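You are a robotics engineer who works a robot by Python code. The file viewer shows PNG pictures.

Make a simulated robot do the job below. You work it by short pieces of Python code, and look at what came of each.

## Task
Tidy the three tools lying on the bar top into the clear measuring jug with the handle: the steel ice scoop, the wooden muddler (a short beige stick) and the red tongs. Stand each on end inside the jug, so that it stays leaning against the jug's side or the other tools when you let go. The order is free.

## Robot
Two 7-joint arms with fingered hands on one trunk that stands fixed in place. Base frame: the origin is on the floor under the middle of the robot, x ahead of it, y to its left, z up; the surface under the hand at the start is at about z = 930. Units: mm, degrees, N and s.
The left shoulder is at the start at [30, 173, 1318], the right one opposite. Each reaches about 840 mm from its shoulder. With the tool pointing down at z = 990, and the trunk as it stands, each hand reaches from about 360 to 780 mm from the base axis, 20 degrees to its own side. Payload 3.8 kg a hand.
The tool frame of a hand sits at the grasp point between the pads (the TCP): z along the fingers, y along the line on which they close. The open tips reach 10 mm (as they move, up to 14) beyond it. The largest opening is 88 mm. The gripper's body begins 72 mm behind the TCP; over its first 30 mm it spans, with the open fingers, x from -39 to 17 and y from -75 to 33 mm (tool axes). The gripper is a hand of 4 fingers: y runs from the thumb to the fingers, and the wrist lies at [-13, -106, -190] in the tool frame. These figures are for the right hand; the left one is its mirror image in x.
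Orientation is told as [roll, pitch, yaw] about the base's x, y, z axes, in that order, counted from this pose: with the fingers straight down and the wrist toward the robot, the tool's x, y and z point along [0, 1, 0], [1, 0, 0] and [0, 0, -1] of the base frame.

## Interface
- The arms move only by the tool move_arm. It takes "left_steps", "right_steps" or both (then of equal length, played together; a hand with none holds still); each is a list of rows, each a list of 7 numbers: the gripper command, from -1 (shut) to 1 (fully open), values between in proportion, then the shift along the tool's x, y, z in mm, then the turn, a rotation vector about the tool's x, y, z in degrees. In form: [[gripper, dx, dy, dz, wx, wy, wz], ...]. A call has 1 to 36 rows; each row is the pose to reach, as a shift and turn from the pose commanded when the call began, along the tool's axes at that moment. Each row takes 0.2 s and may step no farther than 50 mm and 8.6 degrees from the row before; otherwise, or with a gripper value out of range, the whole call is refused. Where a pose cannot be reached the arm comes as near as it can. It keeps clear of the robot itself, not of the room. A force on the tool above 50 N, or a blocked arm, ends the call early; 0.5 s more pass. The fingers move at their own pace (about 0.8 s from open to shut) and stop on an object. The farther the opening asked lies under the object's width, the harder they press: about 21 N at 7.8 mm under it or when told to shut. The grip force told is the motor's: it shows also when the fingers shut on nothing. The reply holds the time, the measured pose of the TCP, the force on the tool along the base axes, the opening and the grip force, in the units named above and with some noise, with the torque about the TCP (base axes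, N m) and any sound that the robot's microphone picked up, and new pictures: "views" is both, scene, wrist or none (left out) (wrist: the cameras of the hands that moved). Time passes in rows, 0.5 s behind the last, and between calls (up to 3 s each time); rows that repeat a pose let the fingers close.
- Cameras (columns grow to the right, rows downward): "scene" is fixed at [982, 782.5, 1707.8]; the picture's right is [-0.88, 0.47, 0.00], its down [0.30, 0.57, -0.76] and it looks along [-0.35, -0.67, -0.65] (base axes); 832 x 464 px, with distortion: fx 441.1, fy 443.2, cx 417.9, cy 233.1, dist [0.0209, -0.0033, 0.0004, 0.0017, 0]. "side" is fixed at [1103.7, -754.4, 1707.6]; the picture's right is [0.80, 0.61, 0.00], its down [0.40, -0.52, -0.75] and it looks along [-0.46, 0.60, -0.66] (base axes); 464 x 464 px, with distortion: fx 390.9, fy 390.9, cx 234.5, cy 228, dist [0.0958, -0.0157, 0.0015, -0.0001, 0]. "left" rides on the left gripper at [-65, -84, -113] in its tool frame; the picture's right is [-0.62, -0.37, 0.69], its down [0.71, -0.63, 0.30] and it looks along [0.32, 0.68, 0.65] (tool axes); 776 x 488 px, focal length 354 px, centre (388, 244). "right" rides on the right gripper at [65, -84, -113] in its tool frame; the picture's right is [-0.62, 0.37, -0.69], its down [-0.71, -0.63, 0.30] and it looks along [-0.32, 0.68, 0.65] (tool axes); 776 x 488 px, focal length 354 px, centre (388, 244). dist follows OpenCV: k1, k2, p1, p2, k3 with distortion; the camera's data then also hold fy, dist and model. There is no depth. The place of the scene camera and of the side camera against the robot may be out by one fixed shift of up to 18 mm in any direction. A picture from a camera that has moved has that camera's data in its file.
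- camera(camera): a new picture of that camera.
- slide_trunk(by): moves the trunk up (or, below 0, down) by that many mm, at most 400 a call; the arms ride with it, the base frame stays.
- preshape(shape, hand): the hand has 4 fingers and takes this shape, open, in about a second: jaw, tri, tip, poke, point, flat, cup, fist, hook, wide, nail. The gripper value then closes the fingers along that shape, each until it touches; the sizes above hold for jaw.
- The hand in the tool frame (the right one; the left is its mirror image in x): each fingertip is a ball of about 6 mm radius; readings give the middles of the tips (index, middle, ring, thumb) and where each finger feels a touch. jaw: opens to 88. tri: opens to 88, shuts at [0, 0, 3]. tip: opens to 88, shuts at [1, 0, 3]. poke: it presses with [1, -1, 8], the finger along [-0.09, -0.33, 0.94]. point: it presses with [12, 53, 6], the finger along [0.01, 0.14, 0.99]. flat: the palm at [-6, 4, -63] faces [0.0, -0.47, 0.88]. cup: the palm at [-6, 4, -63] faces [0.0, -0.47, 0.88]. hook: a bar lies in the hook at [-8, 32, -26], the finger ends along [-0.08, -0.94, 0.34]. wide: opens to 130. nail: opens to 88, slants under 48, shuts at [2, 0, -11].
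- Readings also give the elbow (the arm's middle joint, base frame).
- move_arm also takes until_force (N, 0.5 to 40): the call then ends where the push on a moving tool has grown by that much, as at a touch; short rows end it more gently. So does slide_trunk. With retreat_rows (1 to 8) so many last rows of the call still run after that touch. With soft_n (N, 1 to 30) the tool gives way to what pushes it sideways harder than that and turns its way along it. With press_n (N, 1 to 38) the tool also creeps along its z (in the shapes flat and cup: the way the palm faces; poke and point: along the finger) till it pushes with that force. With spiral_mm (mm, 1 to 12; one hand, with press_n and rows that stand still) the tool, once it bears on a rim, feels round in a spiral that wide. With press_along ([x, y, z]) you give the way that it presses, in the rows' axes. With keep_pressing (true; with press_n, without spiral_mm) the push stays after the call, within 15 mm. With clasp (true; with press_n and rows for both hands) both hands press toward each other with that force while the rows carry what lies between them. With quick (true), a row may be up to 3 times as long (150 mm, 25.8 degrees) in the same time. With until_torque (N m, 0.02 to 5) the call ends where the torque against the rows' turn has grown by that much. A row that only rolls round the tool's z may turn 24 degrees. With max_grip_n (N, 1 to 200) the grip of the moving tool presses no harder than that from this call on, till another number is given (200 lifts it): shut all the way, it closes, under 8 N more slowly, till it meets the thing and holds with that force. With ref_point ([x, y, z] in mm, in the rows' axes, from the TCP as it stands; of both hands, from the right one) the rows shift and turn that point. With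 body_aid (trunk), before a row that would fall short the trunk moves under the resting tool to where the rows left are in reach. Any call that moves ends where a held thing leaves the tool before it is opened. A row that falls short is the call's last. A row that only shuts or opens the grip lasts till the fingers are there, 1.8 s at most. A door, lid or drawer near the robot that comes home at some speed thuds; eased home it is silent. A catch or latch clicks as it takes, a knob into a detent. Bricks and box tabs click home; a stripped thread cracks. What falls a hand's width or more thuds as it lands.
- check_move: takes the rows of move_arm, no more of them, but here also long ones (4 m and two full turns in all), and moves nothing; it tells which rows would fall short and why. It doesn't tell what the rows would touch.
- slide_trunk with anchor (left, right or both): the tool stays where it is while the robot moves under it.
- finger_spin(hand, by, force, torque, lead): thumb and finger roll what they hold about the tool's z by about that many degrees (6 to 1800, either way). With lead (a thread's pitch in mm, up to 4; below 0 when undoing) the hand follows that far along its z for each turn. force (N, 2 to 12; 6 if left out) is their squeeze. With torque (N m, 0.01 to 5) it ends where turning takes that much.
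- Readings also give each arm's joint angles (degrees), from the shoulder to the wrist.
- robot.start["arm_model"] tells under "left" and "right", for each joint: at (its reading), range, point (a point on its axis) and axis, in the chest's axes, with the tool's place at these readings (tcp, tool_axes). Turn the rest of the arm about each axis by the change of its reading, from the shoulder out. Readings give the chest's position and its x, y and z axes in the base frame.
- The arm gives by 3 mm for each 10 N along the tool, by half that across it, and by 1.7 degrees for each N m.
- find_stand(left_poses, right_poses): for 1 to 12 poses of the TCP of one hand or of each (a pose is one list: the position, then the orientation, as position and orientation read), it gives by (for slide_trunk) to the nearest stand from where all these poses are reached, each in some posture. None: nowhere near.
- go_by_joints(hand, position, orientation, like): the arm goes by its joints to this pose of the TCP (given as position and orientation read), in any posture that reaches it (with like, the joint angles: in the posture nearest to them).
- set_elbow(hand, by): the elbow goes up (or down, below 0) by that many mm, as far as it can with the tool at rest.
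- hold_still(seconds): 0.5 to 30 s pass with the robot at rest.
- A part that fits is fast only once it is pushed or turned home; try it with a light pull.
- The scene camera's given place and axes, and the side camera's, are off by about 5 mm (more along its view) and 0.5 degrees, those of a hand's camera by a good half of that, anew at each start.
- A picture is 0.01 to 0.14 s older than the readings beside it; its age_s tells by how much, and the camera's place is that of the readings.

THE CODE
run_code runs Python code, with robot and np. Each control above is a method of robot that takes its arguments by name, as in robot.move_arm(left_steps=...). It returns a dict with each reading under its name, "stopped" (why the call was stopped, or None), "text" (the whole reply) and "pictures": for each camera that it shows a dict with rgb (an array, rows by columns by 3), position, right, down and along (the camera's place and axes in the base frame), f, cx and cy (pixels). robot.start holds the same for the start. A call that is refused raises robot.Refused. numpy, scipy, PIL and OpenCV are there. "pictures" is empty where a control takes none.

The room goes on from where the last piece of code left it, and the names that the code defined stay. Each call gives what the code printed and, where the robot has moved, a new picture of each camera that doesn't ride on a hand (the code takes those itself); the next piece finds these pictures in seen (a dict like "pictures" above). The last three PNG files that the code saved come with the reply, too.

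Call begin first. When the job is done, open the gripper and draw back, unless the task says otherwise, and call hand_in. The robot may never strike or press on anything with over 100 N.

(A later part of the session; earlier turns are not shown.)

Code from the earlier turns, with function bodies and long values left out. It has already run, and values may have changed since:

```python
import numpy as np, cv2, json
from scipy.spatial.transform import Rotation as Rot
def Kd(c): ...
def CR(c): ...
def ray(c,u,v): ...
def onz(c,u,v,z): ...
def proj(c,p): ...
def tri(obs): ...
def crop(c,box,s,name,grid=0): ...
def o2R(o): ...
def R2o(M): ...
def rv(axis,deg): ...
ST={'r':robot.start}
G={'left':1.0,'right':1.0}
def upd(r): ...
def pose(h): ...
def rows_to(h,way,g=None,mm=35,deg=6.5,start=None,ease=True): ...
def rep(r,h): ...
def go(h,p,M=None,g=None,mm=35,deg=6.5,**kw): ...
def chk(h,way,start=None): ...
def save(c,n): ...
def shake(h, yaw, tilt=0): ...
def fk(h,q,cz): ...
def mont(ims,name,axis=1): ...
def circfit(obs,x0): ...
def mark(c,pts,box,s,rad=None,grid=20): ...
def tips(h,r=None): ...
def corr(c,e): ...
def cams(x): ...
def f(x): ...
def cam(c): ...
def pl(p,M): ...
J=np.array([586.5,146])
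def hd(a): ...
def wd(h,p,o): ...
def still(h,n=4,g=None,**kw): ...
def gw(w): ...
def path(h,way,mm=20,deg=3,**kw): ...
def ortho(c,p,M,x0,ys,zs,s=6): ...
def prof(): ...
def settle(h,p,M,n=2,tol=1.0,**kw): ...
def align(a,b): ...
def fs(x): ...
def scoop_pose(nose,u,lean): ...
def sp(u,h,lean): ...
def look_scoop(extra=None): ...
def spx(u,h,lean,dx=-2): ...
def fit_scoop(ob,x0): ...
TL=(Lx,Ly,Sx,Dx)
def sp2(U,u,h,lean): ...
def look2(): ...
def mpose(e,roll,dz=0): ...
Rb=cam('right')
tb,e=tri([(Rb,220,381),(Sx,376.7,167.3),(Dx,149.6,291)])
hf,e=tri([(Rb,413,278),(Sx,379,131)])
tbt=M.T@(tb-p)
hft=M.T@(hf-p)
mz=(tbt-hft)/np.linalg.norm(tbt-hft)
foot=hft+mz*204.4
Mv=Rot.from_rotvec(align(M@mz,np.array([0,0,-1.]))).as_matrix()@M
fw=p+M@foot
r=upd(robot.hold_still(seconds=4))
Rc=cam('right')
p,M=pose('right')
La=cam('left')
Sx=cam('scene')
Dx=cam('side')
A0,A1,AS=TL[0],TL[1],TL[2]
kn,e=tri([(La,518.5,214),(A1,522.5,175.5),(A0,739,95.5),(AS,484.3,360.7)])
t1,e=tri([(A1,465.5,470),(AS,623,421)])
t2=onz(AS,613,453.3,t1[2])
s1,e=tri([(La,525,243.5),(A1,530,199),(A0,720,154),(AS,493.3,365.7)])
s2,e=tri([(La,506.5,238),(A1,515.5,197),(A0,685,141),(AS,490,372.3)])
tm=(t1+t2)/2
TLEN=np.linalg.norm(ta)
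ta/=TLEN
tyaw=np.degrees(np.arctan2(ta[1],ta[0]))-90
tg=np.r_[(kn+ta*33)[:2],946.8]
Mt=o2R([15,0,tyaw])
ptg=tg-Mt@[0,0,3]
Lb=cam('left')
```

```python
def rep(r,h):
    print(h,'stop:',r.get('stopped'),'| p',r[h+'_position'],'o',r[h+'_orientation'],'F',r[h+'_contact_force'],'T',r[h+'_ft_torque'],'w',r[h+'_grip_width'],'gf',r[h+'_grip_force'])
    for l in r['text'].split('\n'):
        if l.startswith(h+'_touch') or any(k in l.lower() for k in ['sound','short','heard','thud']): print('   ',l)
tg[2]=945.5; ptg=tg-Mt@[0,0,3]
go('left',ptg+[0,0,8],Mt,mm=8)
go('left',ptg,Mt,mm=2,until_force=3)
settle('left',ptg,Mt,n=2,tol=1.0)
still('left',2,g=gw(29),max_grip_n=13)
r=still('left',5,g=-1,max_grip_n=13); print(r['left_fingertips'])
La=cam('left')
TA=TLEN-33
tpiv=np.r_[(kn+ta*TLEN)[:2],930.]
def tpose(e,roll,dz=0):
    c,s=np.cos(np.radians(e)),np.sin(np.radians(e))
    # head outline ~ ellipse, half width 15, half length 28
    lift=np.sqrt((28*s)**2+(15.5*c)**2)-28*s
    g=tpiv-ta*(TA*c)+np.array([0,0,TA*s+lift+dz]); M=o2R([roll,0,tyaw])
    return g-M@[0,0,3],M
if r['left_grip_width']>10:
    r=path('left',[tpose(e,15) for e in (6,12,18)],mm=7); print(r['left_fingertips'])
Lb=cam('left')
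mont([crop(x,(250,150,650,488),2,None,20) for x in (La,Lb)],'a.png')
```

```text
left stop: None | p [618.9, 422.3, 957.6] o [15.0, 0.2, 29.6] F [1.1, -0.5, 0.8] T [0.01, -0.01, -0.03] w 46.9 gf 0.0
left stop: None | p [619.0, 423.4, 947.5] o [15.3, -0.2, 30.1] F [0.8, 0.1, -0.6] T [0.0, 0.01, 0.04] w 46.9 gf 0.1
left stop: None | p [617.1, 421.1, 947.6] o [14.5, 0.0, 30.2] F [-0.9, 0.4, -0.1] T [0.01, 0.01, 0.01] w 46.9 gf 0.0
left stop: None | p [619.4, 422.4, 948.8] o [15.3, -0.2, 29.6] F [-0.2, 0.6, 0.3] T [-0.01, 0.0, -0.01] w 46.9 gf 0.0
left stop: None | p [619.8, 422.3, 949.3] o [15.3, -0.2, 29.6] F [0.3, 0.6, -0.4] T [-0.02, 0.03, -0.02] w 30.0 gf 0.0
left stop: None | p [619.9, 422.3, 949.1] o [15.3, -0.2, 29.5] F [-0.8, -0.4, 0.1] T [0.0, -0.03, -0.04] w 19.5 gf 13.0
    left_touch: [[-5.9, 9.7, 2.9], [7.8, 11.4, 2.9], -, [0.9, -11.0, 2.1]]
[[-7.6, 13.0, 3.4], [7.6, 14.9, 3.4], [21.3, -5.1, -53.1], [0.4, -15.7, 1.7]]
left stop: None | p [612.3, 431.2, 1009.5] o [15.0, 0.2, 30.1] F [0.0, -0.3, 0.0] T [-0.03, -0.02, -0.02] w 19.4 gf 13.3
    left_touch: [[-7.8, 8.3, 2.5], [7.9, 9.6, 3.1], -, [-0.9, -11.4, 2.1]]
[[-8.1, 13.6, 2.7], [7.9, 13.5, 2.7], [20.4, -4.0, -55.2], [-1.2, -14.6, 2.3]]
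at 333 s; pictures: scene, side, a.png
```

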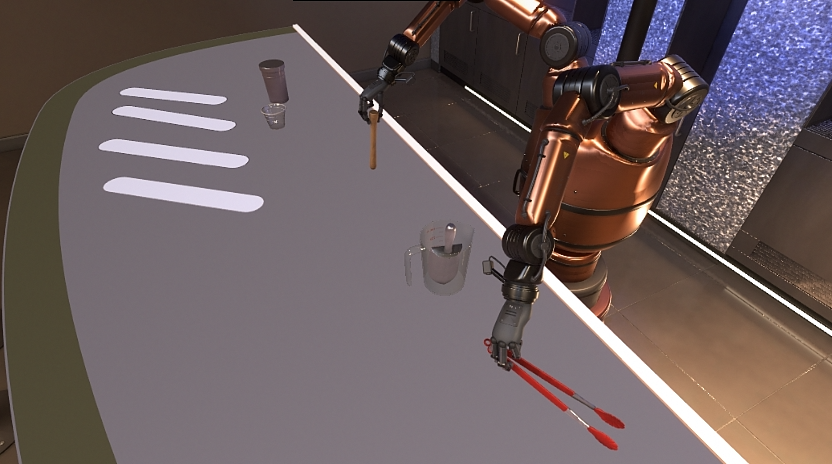

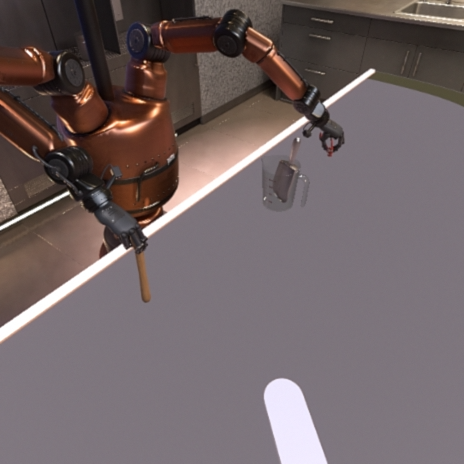

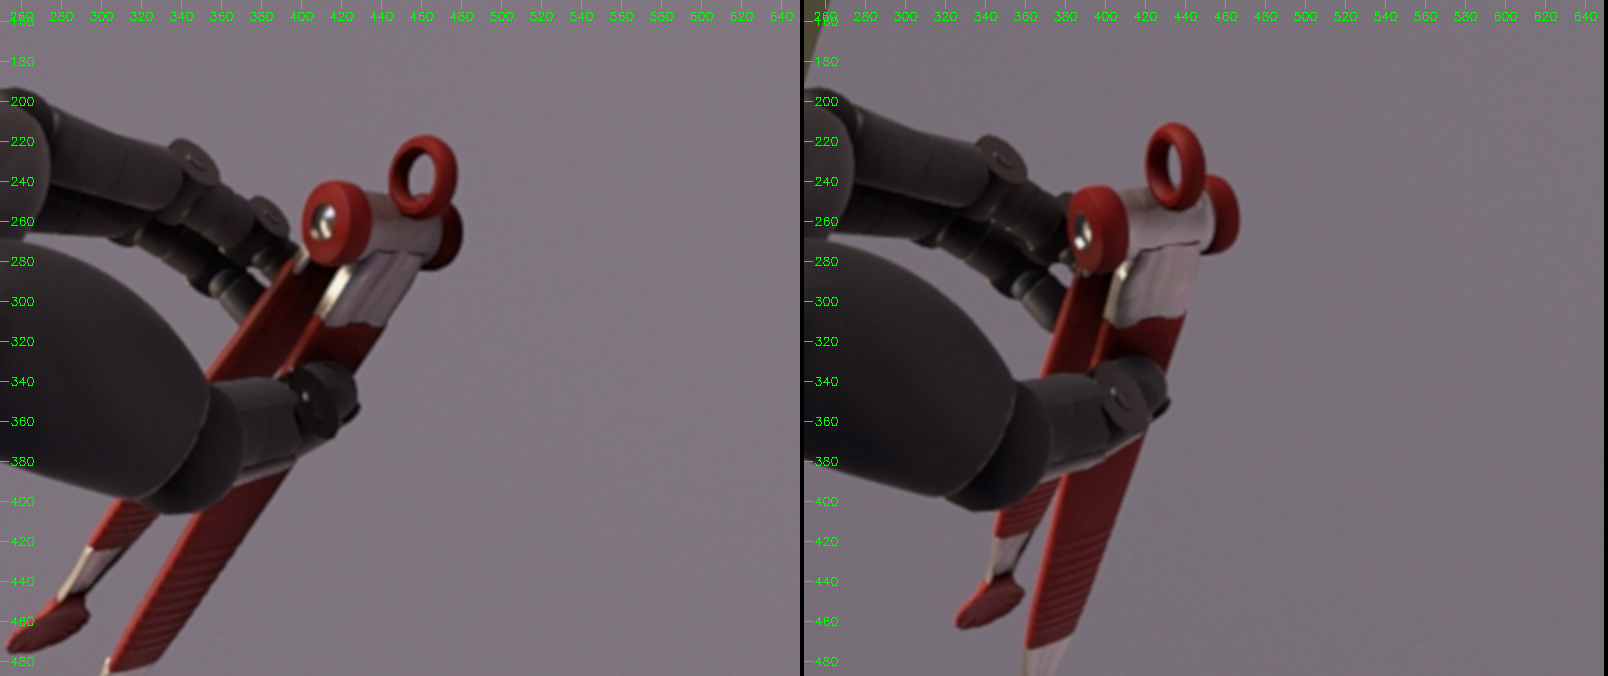

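```python
r=path('left',[tpose(e,15) for e in (26,34,42,50)],mm=7); print(r['left_fingertips'])
r=still('left',5); print(r['left_mean force'],r['right_touch'],r['right_grip_width'])
Lb=cam('left'); Sx=cam('scene'); Dx=cam('side'); Rb=cam('right')
mont([crop(Lb,(250,150,650,488),3,None,20),crop(Rb,(150,180,560,488),1,None,40)],'a.png')
mont([crop(Sx,(530,300,660,464),6,None,10),crop(Dx,(300,85,365,150),10,None,10)],'b.png')
```

```text
left stop: None | p [576.1, 494.8, 1108.9] o [15.1, 0.3, 30.1] F [-0.3, 0.7, -1.0] T [0.02, 0.0, 0.0] w 18.2 gf 13.1
    left_touch: [[-6.5, 10.4, 3.1], [5.8, 10.5, 5.3], -, [0.8, -10.8, 3.1]]
[[-6.5, 13.0, 2.9], [7.9, 13.5, 2.7], [20.4, -4.0, -55.2], [0.6, -14.5, 1.7]]
left stop: None | p [576.5, 494.8, 1108.8] o [15.1, 0.2, 30.1] F [-0.2, 0.0, 0.0] T [0.0, -0.04, 0.01] w 18.2 gf 12.9
    left_touch: [[-6.7, 9.6, 2.8], [5.6, 10.8, 5.1], -, [1.3, -10.9, 2.6]]
[-0.11, -0.02, -1.14] [[6.6, 10.6, 2.7], [-3.7, 6.2, 3.2], None, [1.5, -10.5, 1.5]] 15.7
at 339 s; pictures: scene, side, a.png, b.png
```

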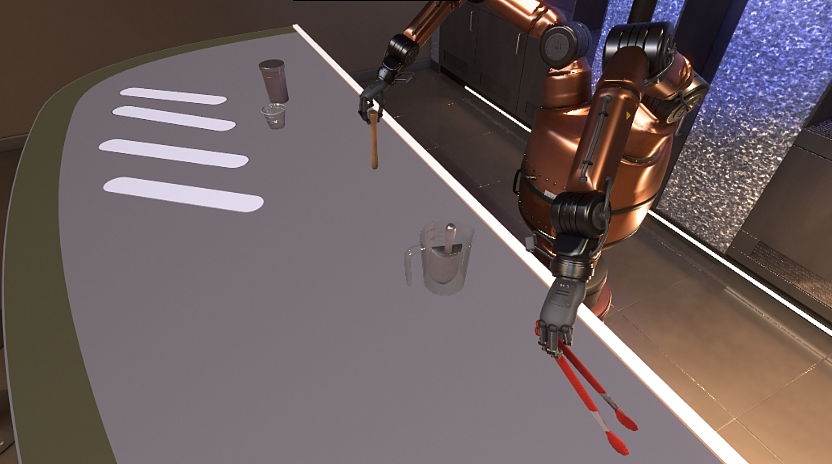

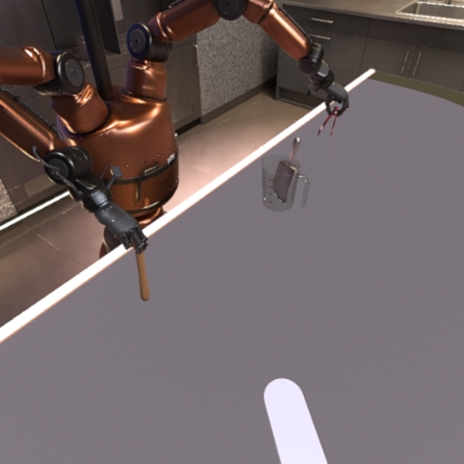

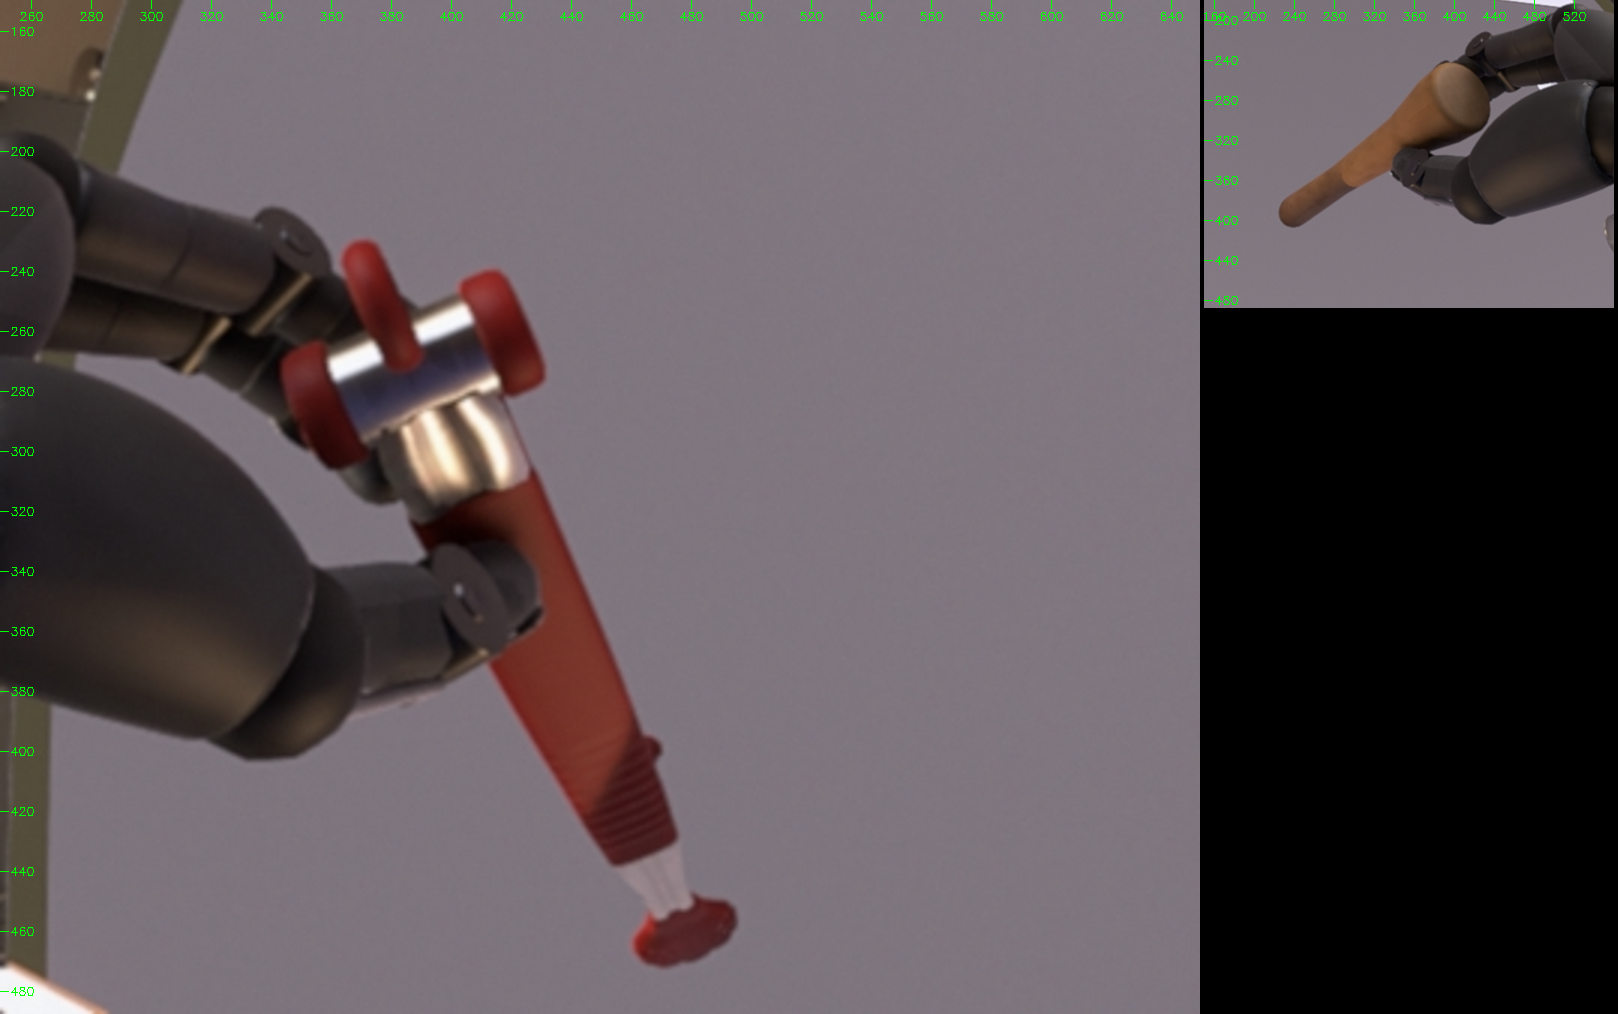

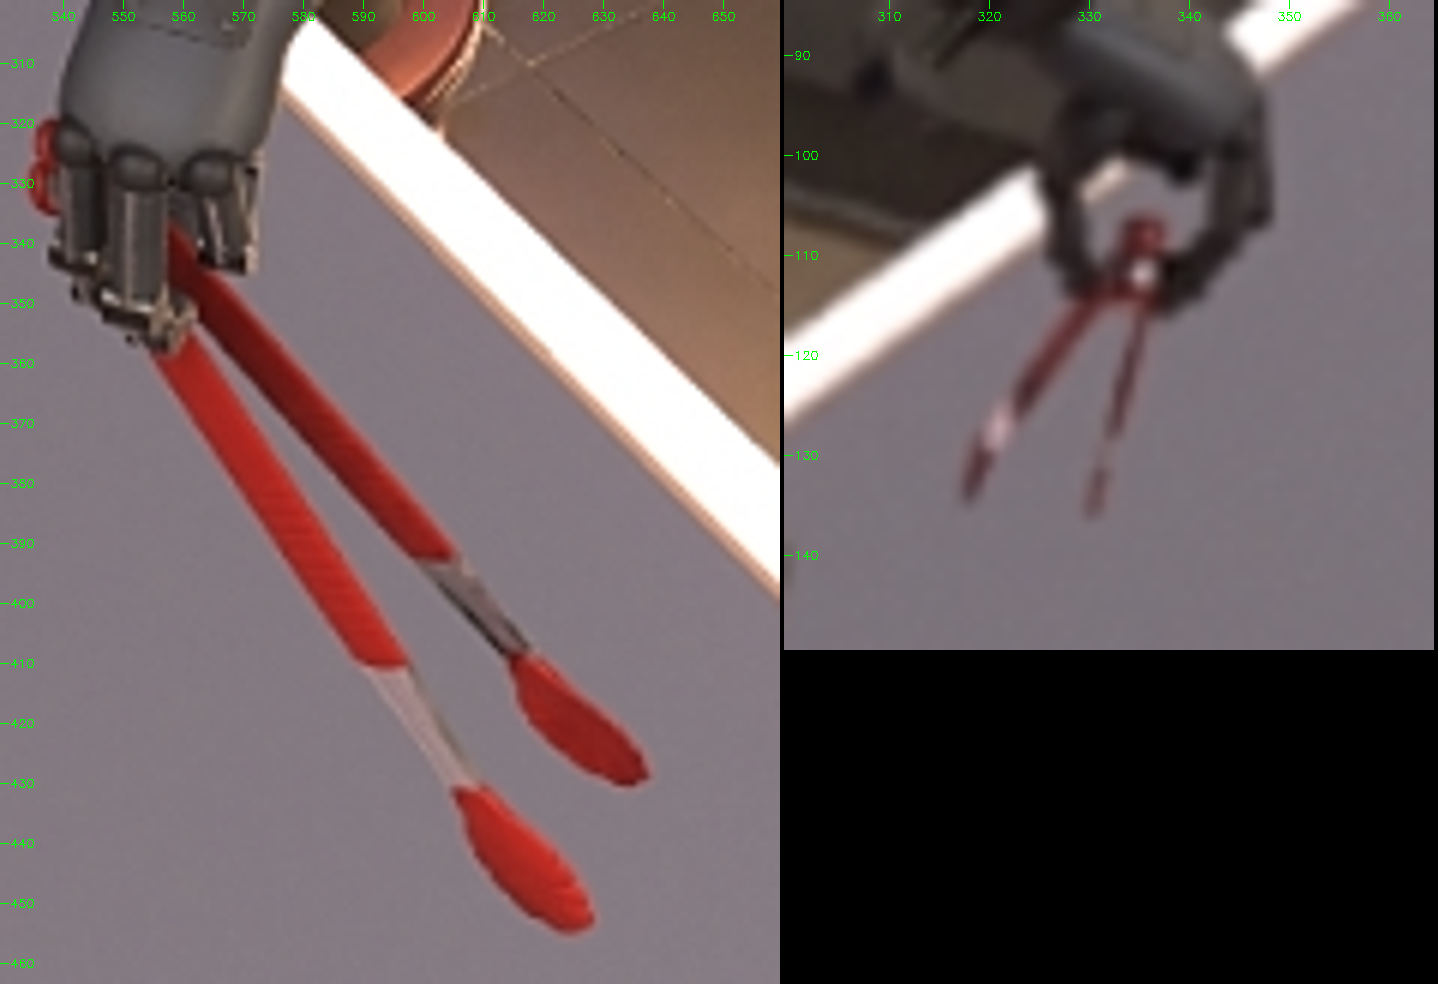

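```python
p,M=pose('left')
a,e=tri([(Sx,637,429),(Dx,317.7,134.7)]); print(a,e)
b,e=tri([(Sx,627.5,454),(Dx,330.3,136.3)]); print(b,e,np.linalg.norm(a-b))
TT=[M.T@(a-p),M.T@(b-p)]; print(TT)
def tong_frame(TT):
    c=np.array([0,0,2.5]); m=(TT[0]+TT[1])/2; az=(c-m)/np.linalg.norm(c-m)
    vy=TT[0]-TT[1]; vy-=az*(vy@az); vy/=np.linalg.norm(vy)     # toward thumb-side tip = +v
    return m,np.array([np.cross(vy,az),vy,az]).T
tn,tR=tong_frame(TT); print(tn,np.round(tR,2).tolist())
U=68
def tp(u,v,h,lean,base=None):
    Rw=rv([0,0,1],U)@rv([0,1,0],-lean); Mt=Rw@tR.T
    o=np.r_[J+hd(U)*u+hd(U+90)*v,935+h] if base is None else np.array(base,float)
    return o-Mt@tn,Mt
print(tp(-14,0,0,11)[0],R2o(tp(-14,0,0,11)[1]))
w1=tp(0,0,0,8,[560,480,960]); w2=tp(0,0,0,8,[500,330,1000]); w3=tp(0,0,0,8,[480,240,1120]); w4=tp(-16,0,180,5)
chk('left',[w1,w2,w3,w4,tp(-14,0,0,11)])
r=path('left',[w1],mm=12,deg=3)
if not r['stopped']: r=path('left',[w2],mm=15,deg=3)
Lb=cam('left'); Sx=cam('scene'); Dx=cam('side')
p,M=pose('left'); pts=[p+M@t for t in TT]
mont([mark(Lb,pts,(300,200,650,488),3)],'a.png')
mont([mark(Sx,pts,(470,170,620,350),5),mark(Dx,pts,(240,50,350,190),6)],'b.png')
print(ST['r']['left_elbow'],ST['r']['left_joint angles'])
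```

```text
[467.1 622.6 937.9] [6.1 6.1]
[513.1 645.4 934.6] [5.7 5.7] 51.4929811022698
[array([115.2, -30. , 208.2]), array([111.2,  21.3, 210.3])]
[113.2  -4.3 209.3] [[0.87, 0.07, -0.48], [0.09, -1.0, 0.02], [-0.48, -0.06, -0.88]]
[ 564.5   92.1 1168.8] [-17.7  -2.  -17.2]
14 every row is in reach
left fingertips at the last pose, as now bent (base frame): [[576.0, 80.0, 1169.0], [581.0, 94.0, 1166.0], [571.0, 128.0, 1215.0], [551.0, 96.0, 1167.0]]
left stop: None | p [550.4, 449.8, 1196.6] o [-20.6, -2.2, -17.4] F [0.6, -0.7, -1.2] T [-0.03, 0.02, 0.03] w 17.6 gf 12.9
    left_touch: [[-7.0, 9.6, 3.5], [4.5, 12.2, 7.6], -, [1.5, -9.6, 2.6]]
left stop: None | p [486.9, 298.9, 1236.2] o [-20.8, -1.8, -16.7] F [-0.8, 0.5, -1.7] T [-0.04, 0.0, -0.03] w 17.3 gf 12.7
    left_touch: [[-7.6, 10.1, 2.9], [3.8, 10.4, 6.6], -, [-0.8, -10.4, 2.9]]
[131.5, 394.6, 1529.0] [60.9, 25.9, 45.0, 100.8, 5.8, 34.8, -42.9]
at 346 s; pictures: scene, side, a.png, b.png
```

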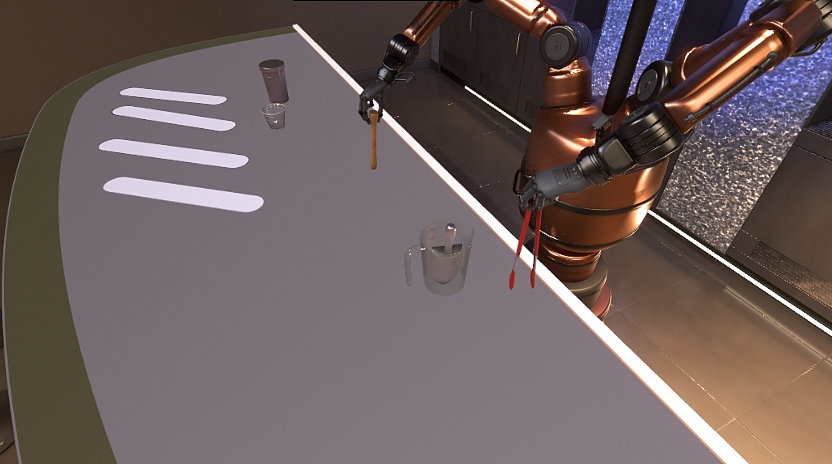

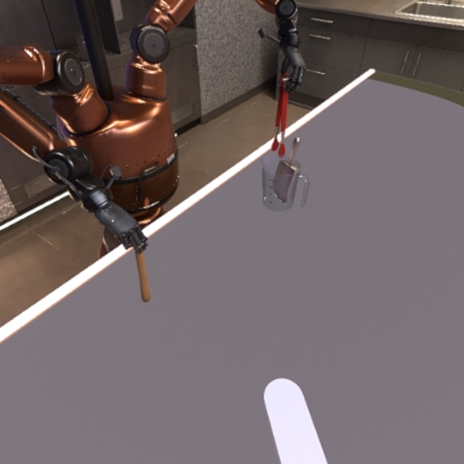

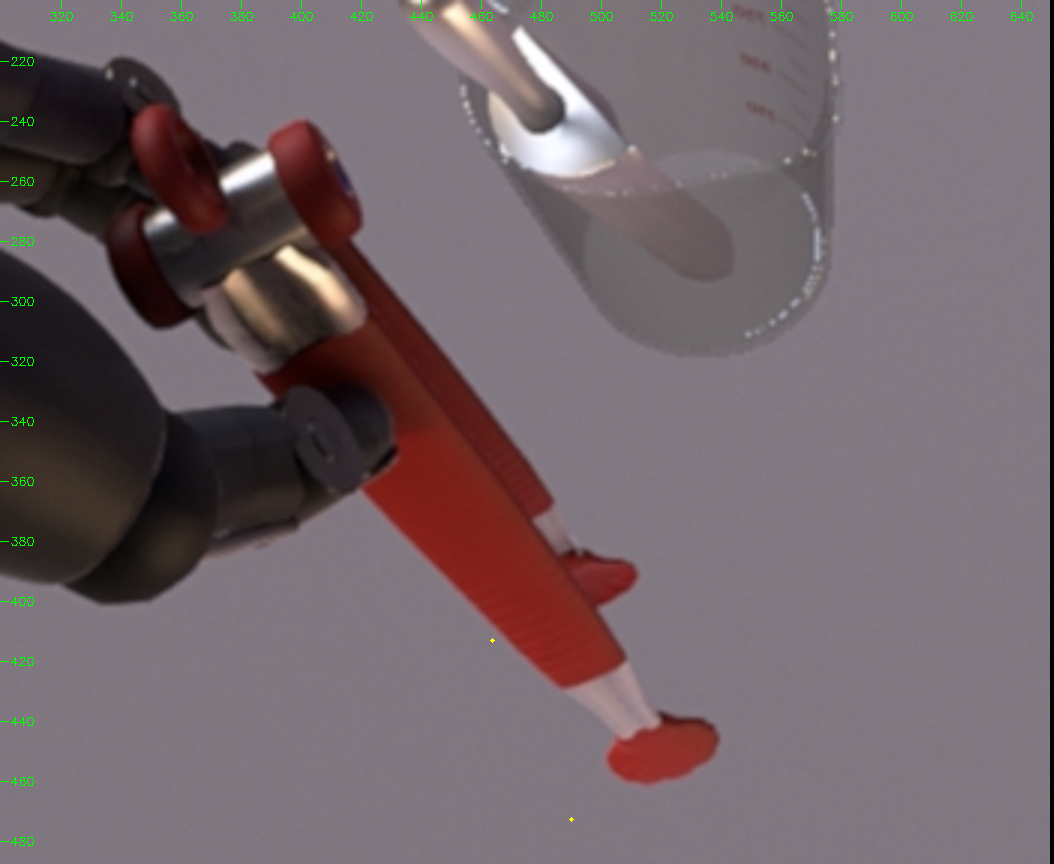

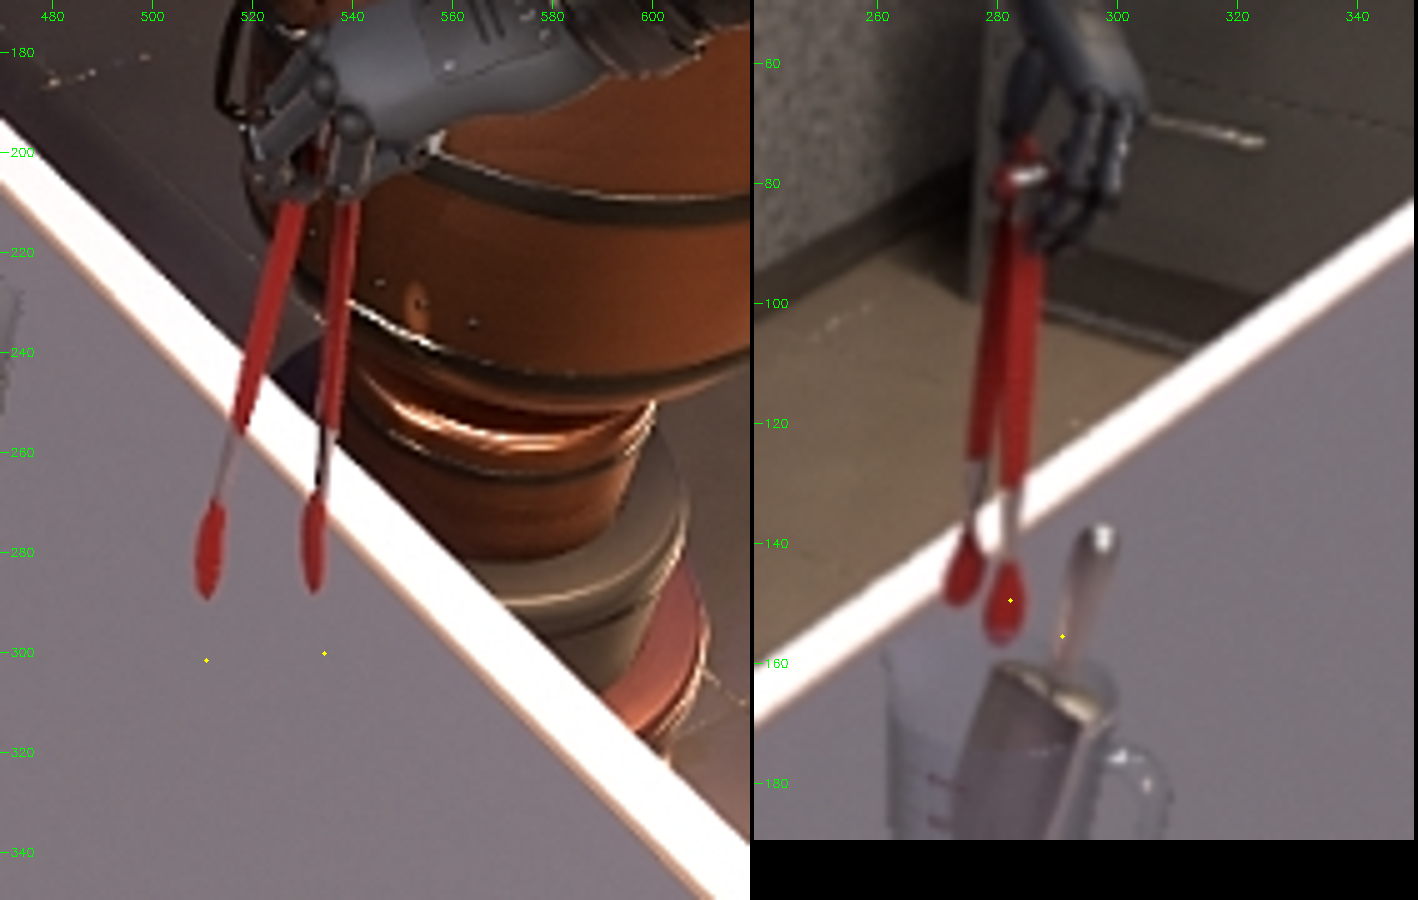

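```python
a,e=tri([(Sx,532.3,288),(Dx,273.5,150.3),(Lb,523,450)]); print(a,e)
b,e=tri([(Sx,511,289.3),(Dx,280.7,156.7),(Lb,497,392)]); print(b,e,np.linalg.norm(a-b))
TT=[M.T@(a-p),M.T@(b-p)]; print(TT)
tn,tR=tong_frame(TT); print(tn,np.linalg.norm(tn),np.round(tR,2).tolist())
print('axis in base',np.degrees(np.arcsin((M@tR[:,2])[:2])))
print(tp(-14,0,0,11)[0],R2o(tp(-14,0,0,11)[1]))
w3=tp(0,0,0,4,[480,240,1125]); w3b=tp(-24,50,190,4); w4=tp(-18,0,175,4)
r=path('left',[w3],mm=14,deg=3)
if not r['stopped']: r=path('left',[w3b,w4],mm=12,deg=3)
r=still('left',4)
ring=[[J[0]+r_*np.cos(t),J[1]+r_*np.sin(t),z] for r_,z in ((58,1077),(46,936)) for t in np.linspace(0,6.283,13)]
def look3():
    p,M=pose('left'); pts=[p+M@t for t in TT]
    Lb,Sx,Dx=cam('left'),cam('scene'),cam('side')
    mont([mark(Lb,pts+ring,(330,220,650,488),4)],'a.png')
    mont([mark(Sx,pts+ring,(395,130,495,305),6),mark(Dx,pts+ring,(235,80,325,220),7)],'b.png')
    print([np.round([(q[:2]-J)@hd(U),(q[:2]-J)@hd(U+90),q[2]-935],1) for q in pts])
    return Lb,Sx,Dx
Lb,Sx,Dx=look3()
```

```text
[ 461.2  306.7 1005.2] [4.3 3.3 5. ]
[ 505.   286.6 1005. ] [6.1 3.6 6.7] 48.163923307987396
[array([ 81.8, -34.1, 215. ]), array([ 76.1,  13.6, 219. ])]
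[ 78.9 -10.2 217. ] 231.12022777636463 [[0.93, 0.12, -0.35], [0.14, -0.99, 0.04], [-0.34, -0.09, -0.94]]
axis in base [0.9 0.3]
[ 564.8   93.  1162. ] [ -9.3  -4.1 -14.6]
left stop: None | p [475.1, 226.0, 1353.7] o [-16.2, -2.9, -14.5] F [-0.1, 0.1, -1.3] T [-0.03, -0.01, 0.01] w 17.0 gf 13.0
    left_touch: [[-6.5, 9.9, 2.8], [5.6, 11.7, 8.4], -, [-0.3, -10.3, 2.9]]
left stop: None | p [575.0, 114.6, 1341.0] o [-16.4, -3.4, -14.0] F [-0.4, 0.4, -1.8] T [-0.01, 0.02, 0.02] w 17.0 gf 12.7
    left_touch: [[-6.8, 10.0, 3.9], [5.1, 12.3, 7.9], -, [0.1, -10.2, 3.7]]
left stop: None | p [575.0, 114.7, 1341.0] o [-16.4, -3.4, -14.0] F [0.2, -0.9, -0.8] T [0.02, -0.02, 0.0] w 17.0 gf 13.3
    left_touch: [[-7.7, 10.3, 3.2], [4.8, 12.3, 8.5], -, [0.0, -10.5, 2.7]]
[array([-18.6,  21.6, 175. ]), array([-18.5, -26.5, 175.7])]
at 353 s; pictures: scene, side, a.png, b.png
```

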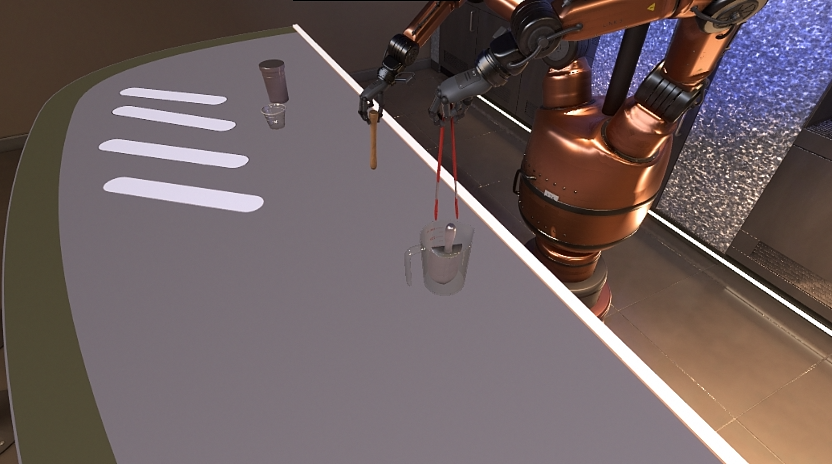

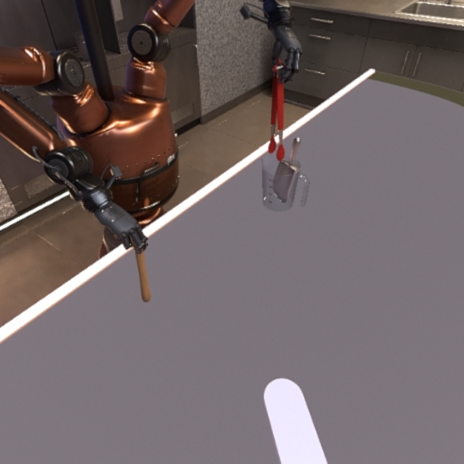

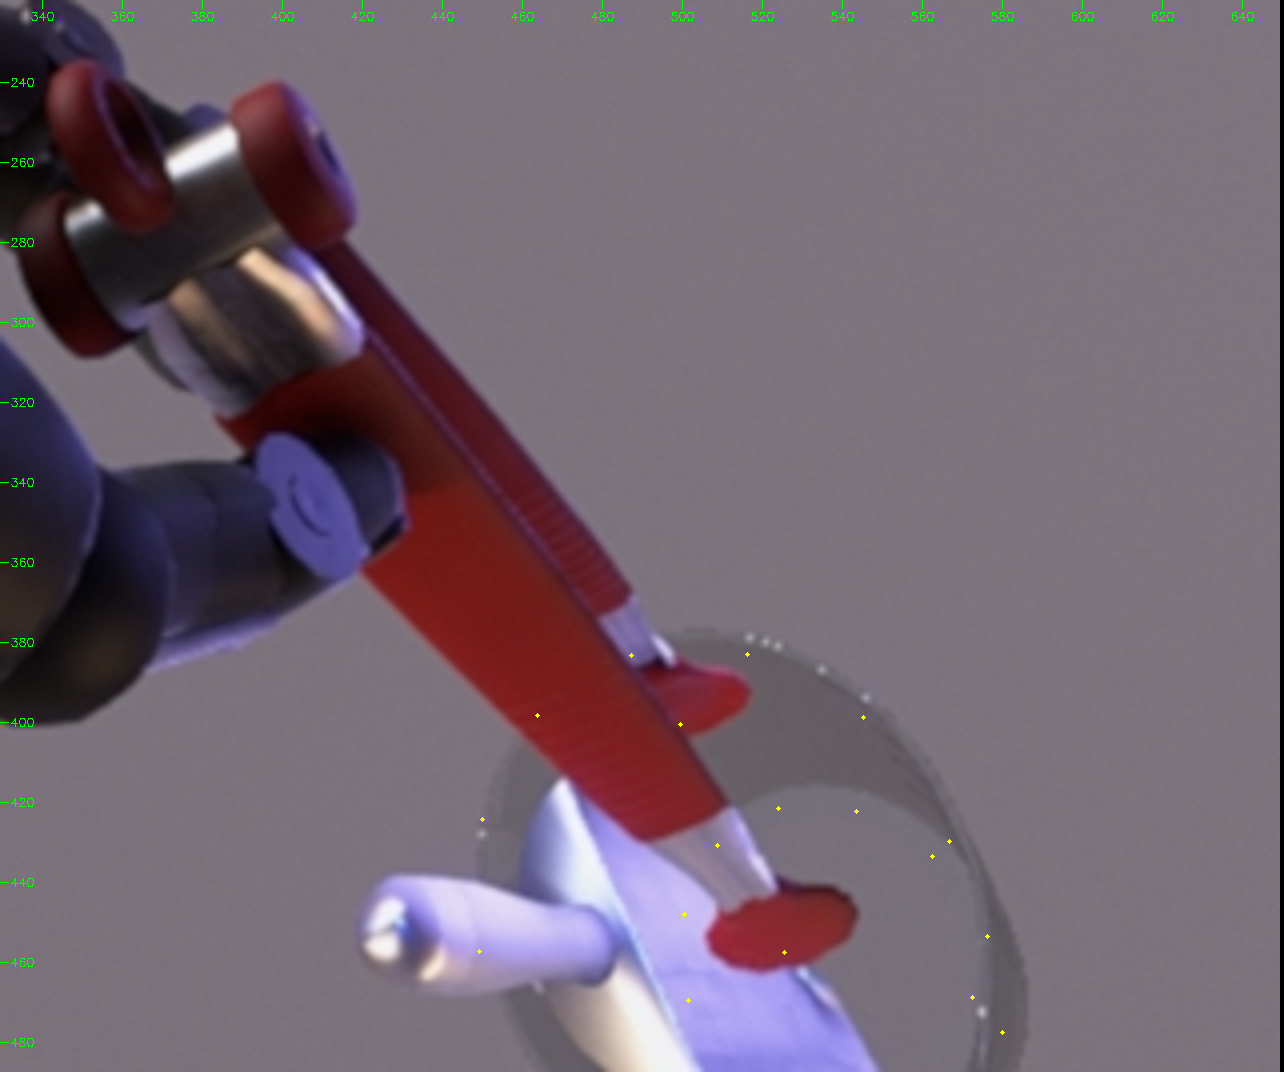

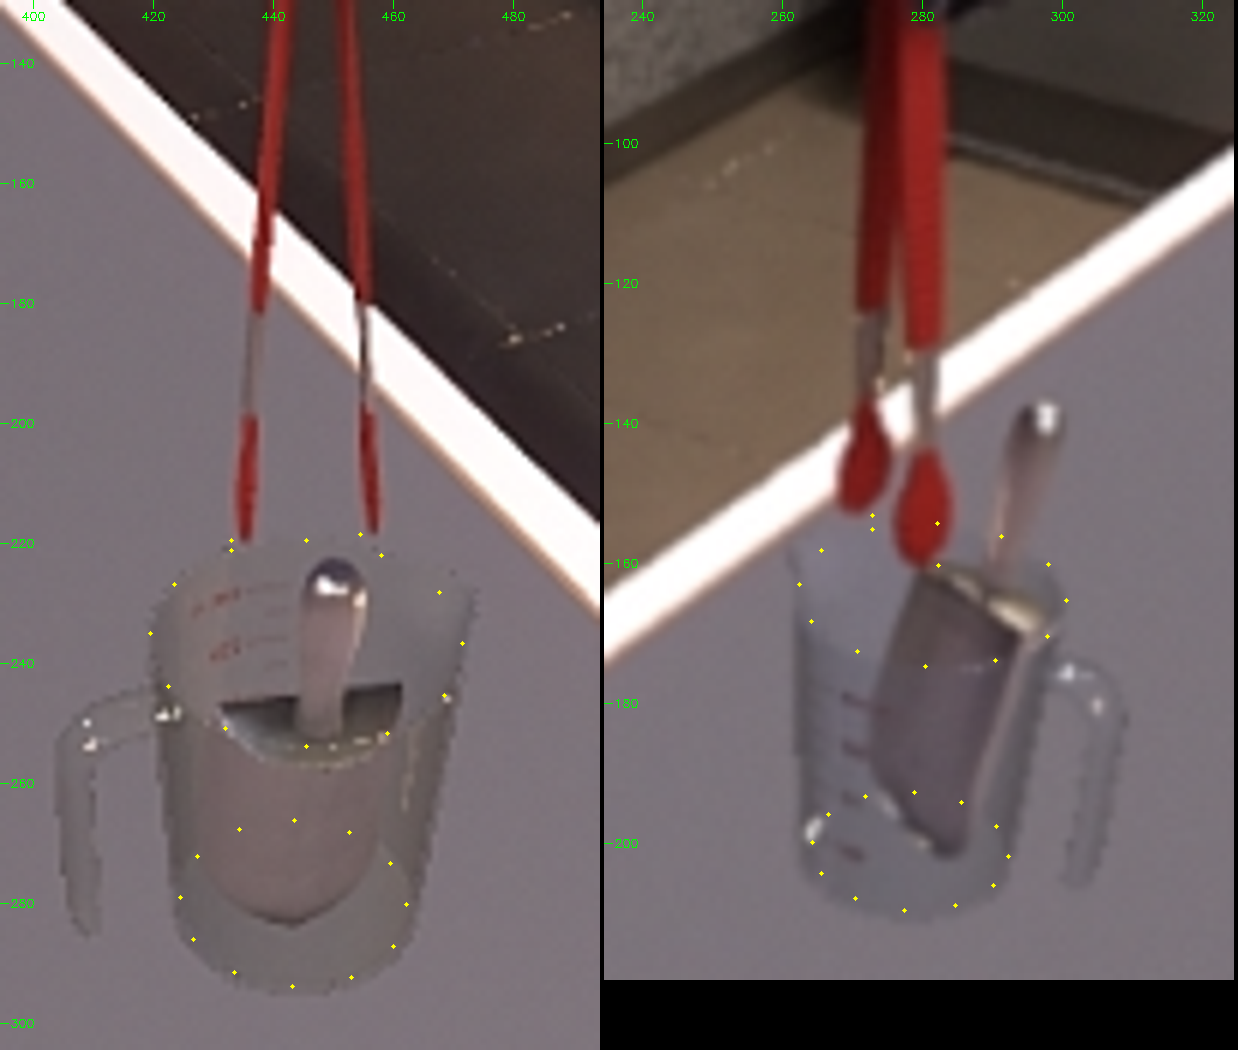

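```python
p,M=pose('left')
def retip(sa,da,sb,db):
    global TT,tn,tR
    p,M=pose('left')
    a,e1=tri([(Sx,*sa),(Dx,*da)]); b,e2=tri([(Sx,*sb),(Dx,*db)])
    print([np.round([(q[:2]-J)@hd(U),(q[:2]-J)@hd(U+90),q[2]-935],1) for q in (a,b)],e1,e2)
    TT=[M.T@(a-p),M.T@(b-p)]; tn,tR=tong_frame(TT); print(tn,np.linalg.norm(tn))
retip((456.7,218.3),(269.8,152.8),(435.3,219.7),(279.3,160.3))
r=path('left',[tp(-18,0,140,4),tp(-18,0,90,6)],mm=5,deg=1.5,until_force=2)
if not r['stopped']: r=path('left',[tp(-16,0,25,8.5)],mm=4,deg=1.5,until_force=2)
r=still('left',5); print(r['left_mean force'])
Lb,Sx,Dx=look3()
```

```text
[array([-23.7,  28.4, 172.9]), array([-23.2, -20. , 172.5])] [1.9 1.9] [1.4 1.4]
[ 75.8 -17.7 220.2] 233.5662659922645
left stop: None | p [568.9, 109.4, 1257.1] o [-13.4, -4.9, -14.6] F [0.1, 0.4, -1.3] T [-0.01, 0.01, 0.02] w 17.0 gf 13.1
    left_touch: [[-7.7, 9.8, 2.9], [4.1, 12.1, 7.3], -, [-0.4, -10.3, 3.0]]
left stop: None | p [566.2, 101.1, 1192.8] o [-10.6, -5.4, -15.3] F [0.2, -0.1, -1.2] T [0.0, 0.0, 0.03] w 16.7 gf 12.6
    left_touch: [[-7.1, 9.9, 4.0], [4.3, 11.2, 8.0], -, [-0.5, -9.9, 3.2]]
left stop: None | p [566.1, 101.3, 1192.9] o [-10.6, -5.4, -15.3] F [0.7, -0.3, -1.8] T [-0.03, 0.04, -0.02] w 16.7 gf 13.3
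    left_touch: [[-6.9, 9.7, 2.9], [4.1, 12.0, 8.1], -, [0.2, -10.5, 3.7]]
[0.07, 0.19, -1.31]
[array([-14.7,  26.3,  26.6]), array([-15. , -22.2,  27.2])]
at 362 s; pictures: scene, side, a.png, b.png
```

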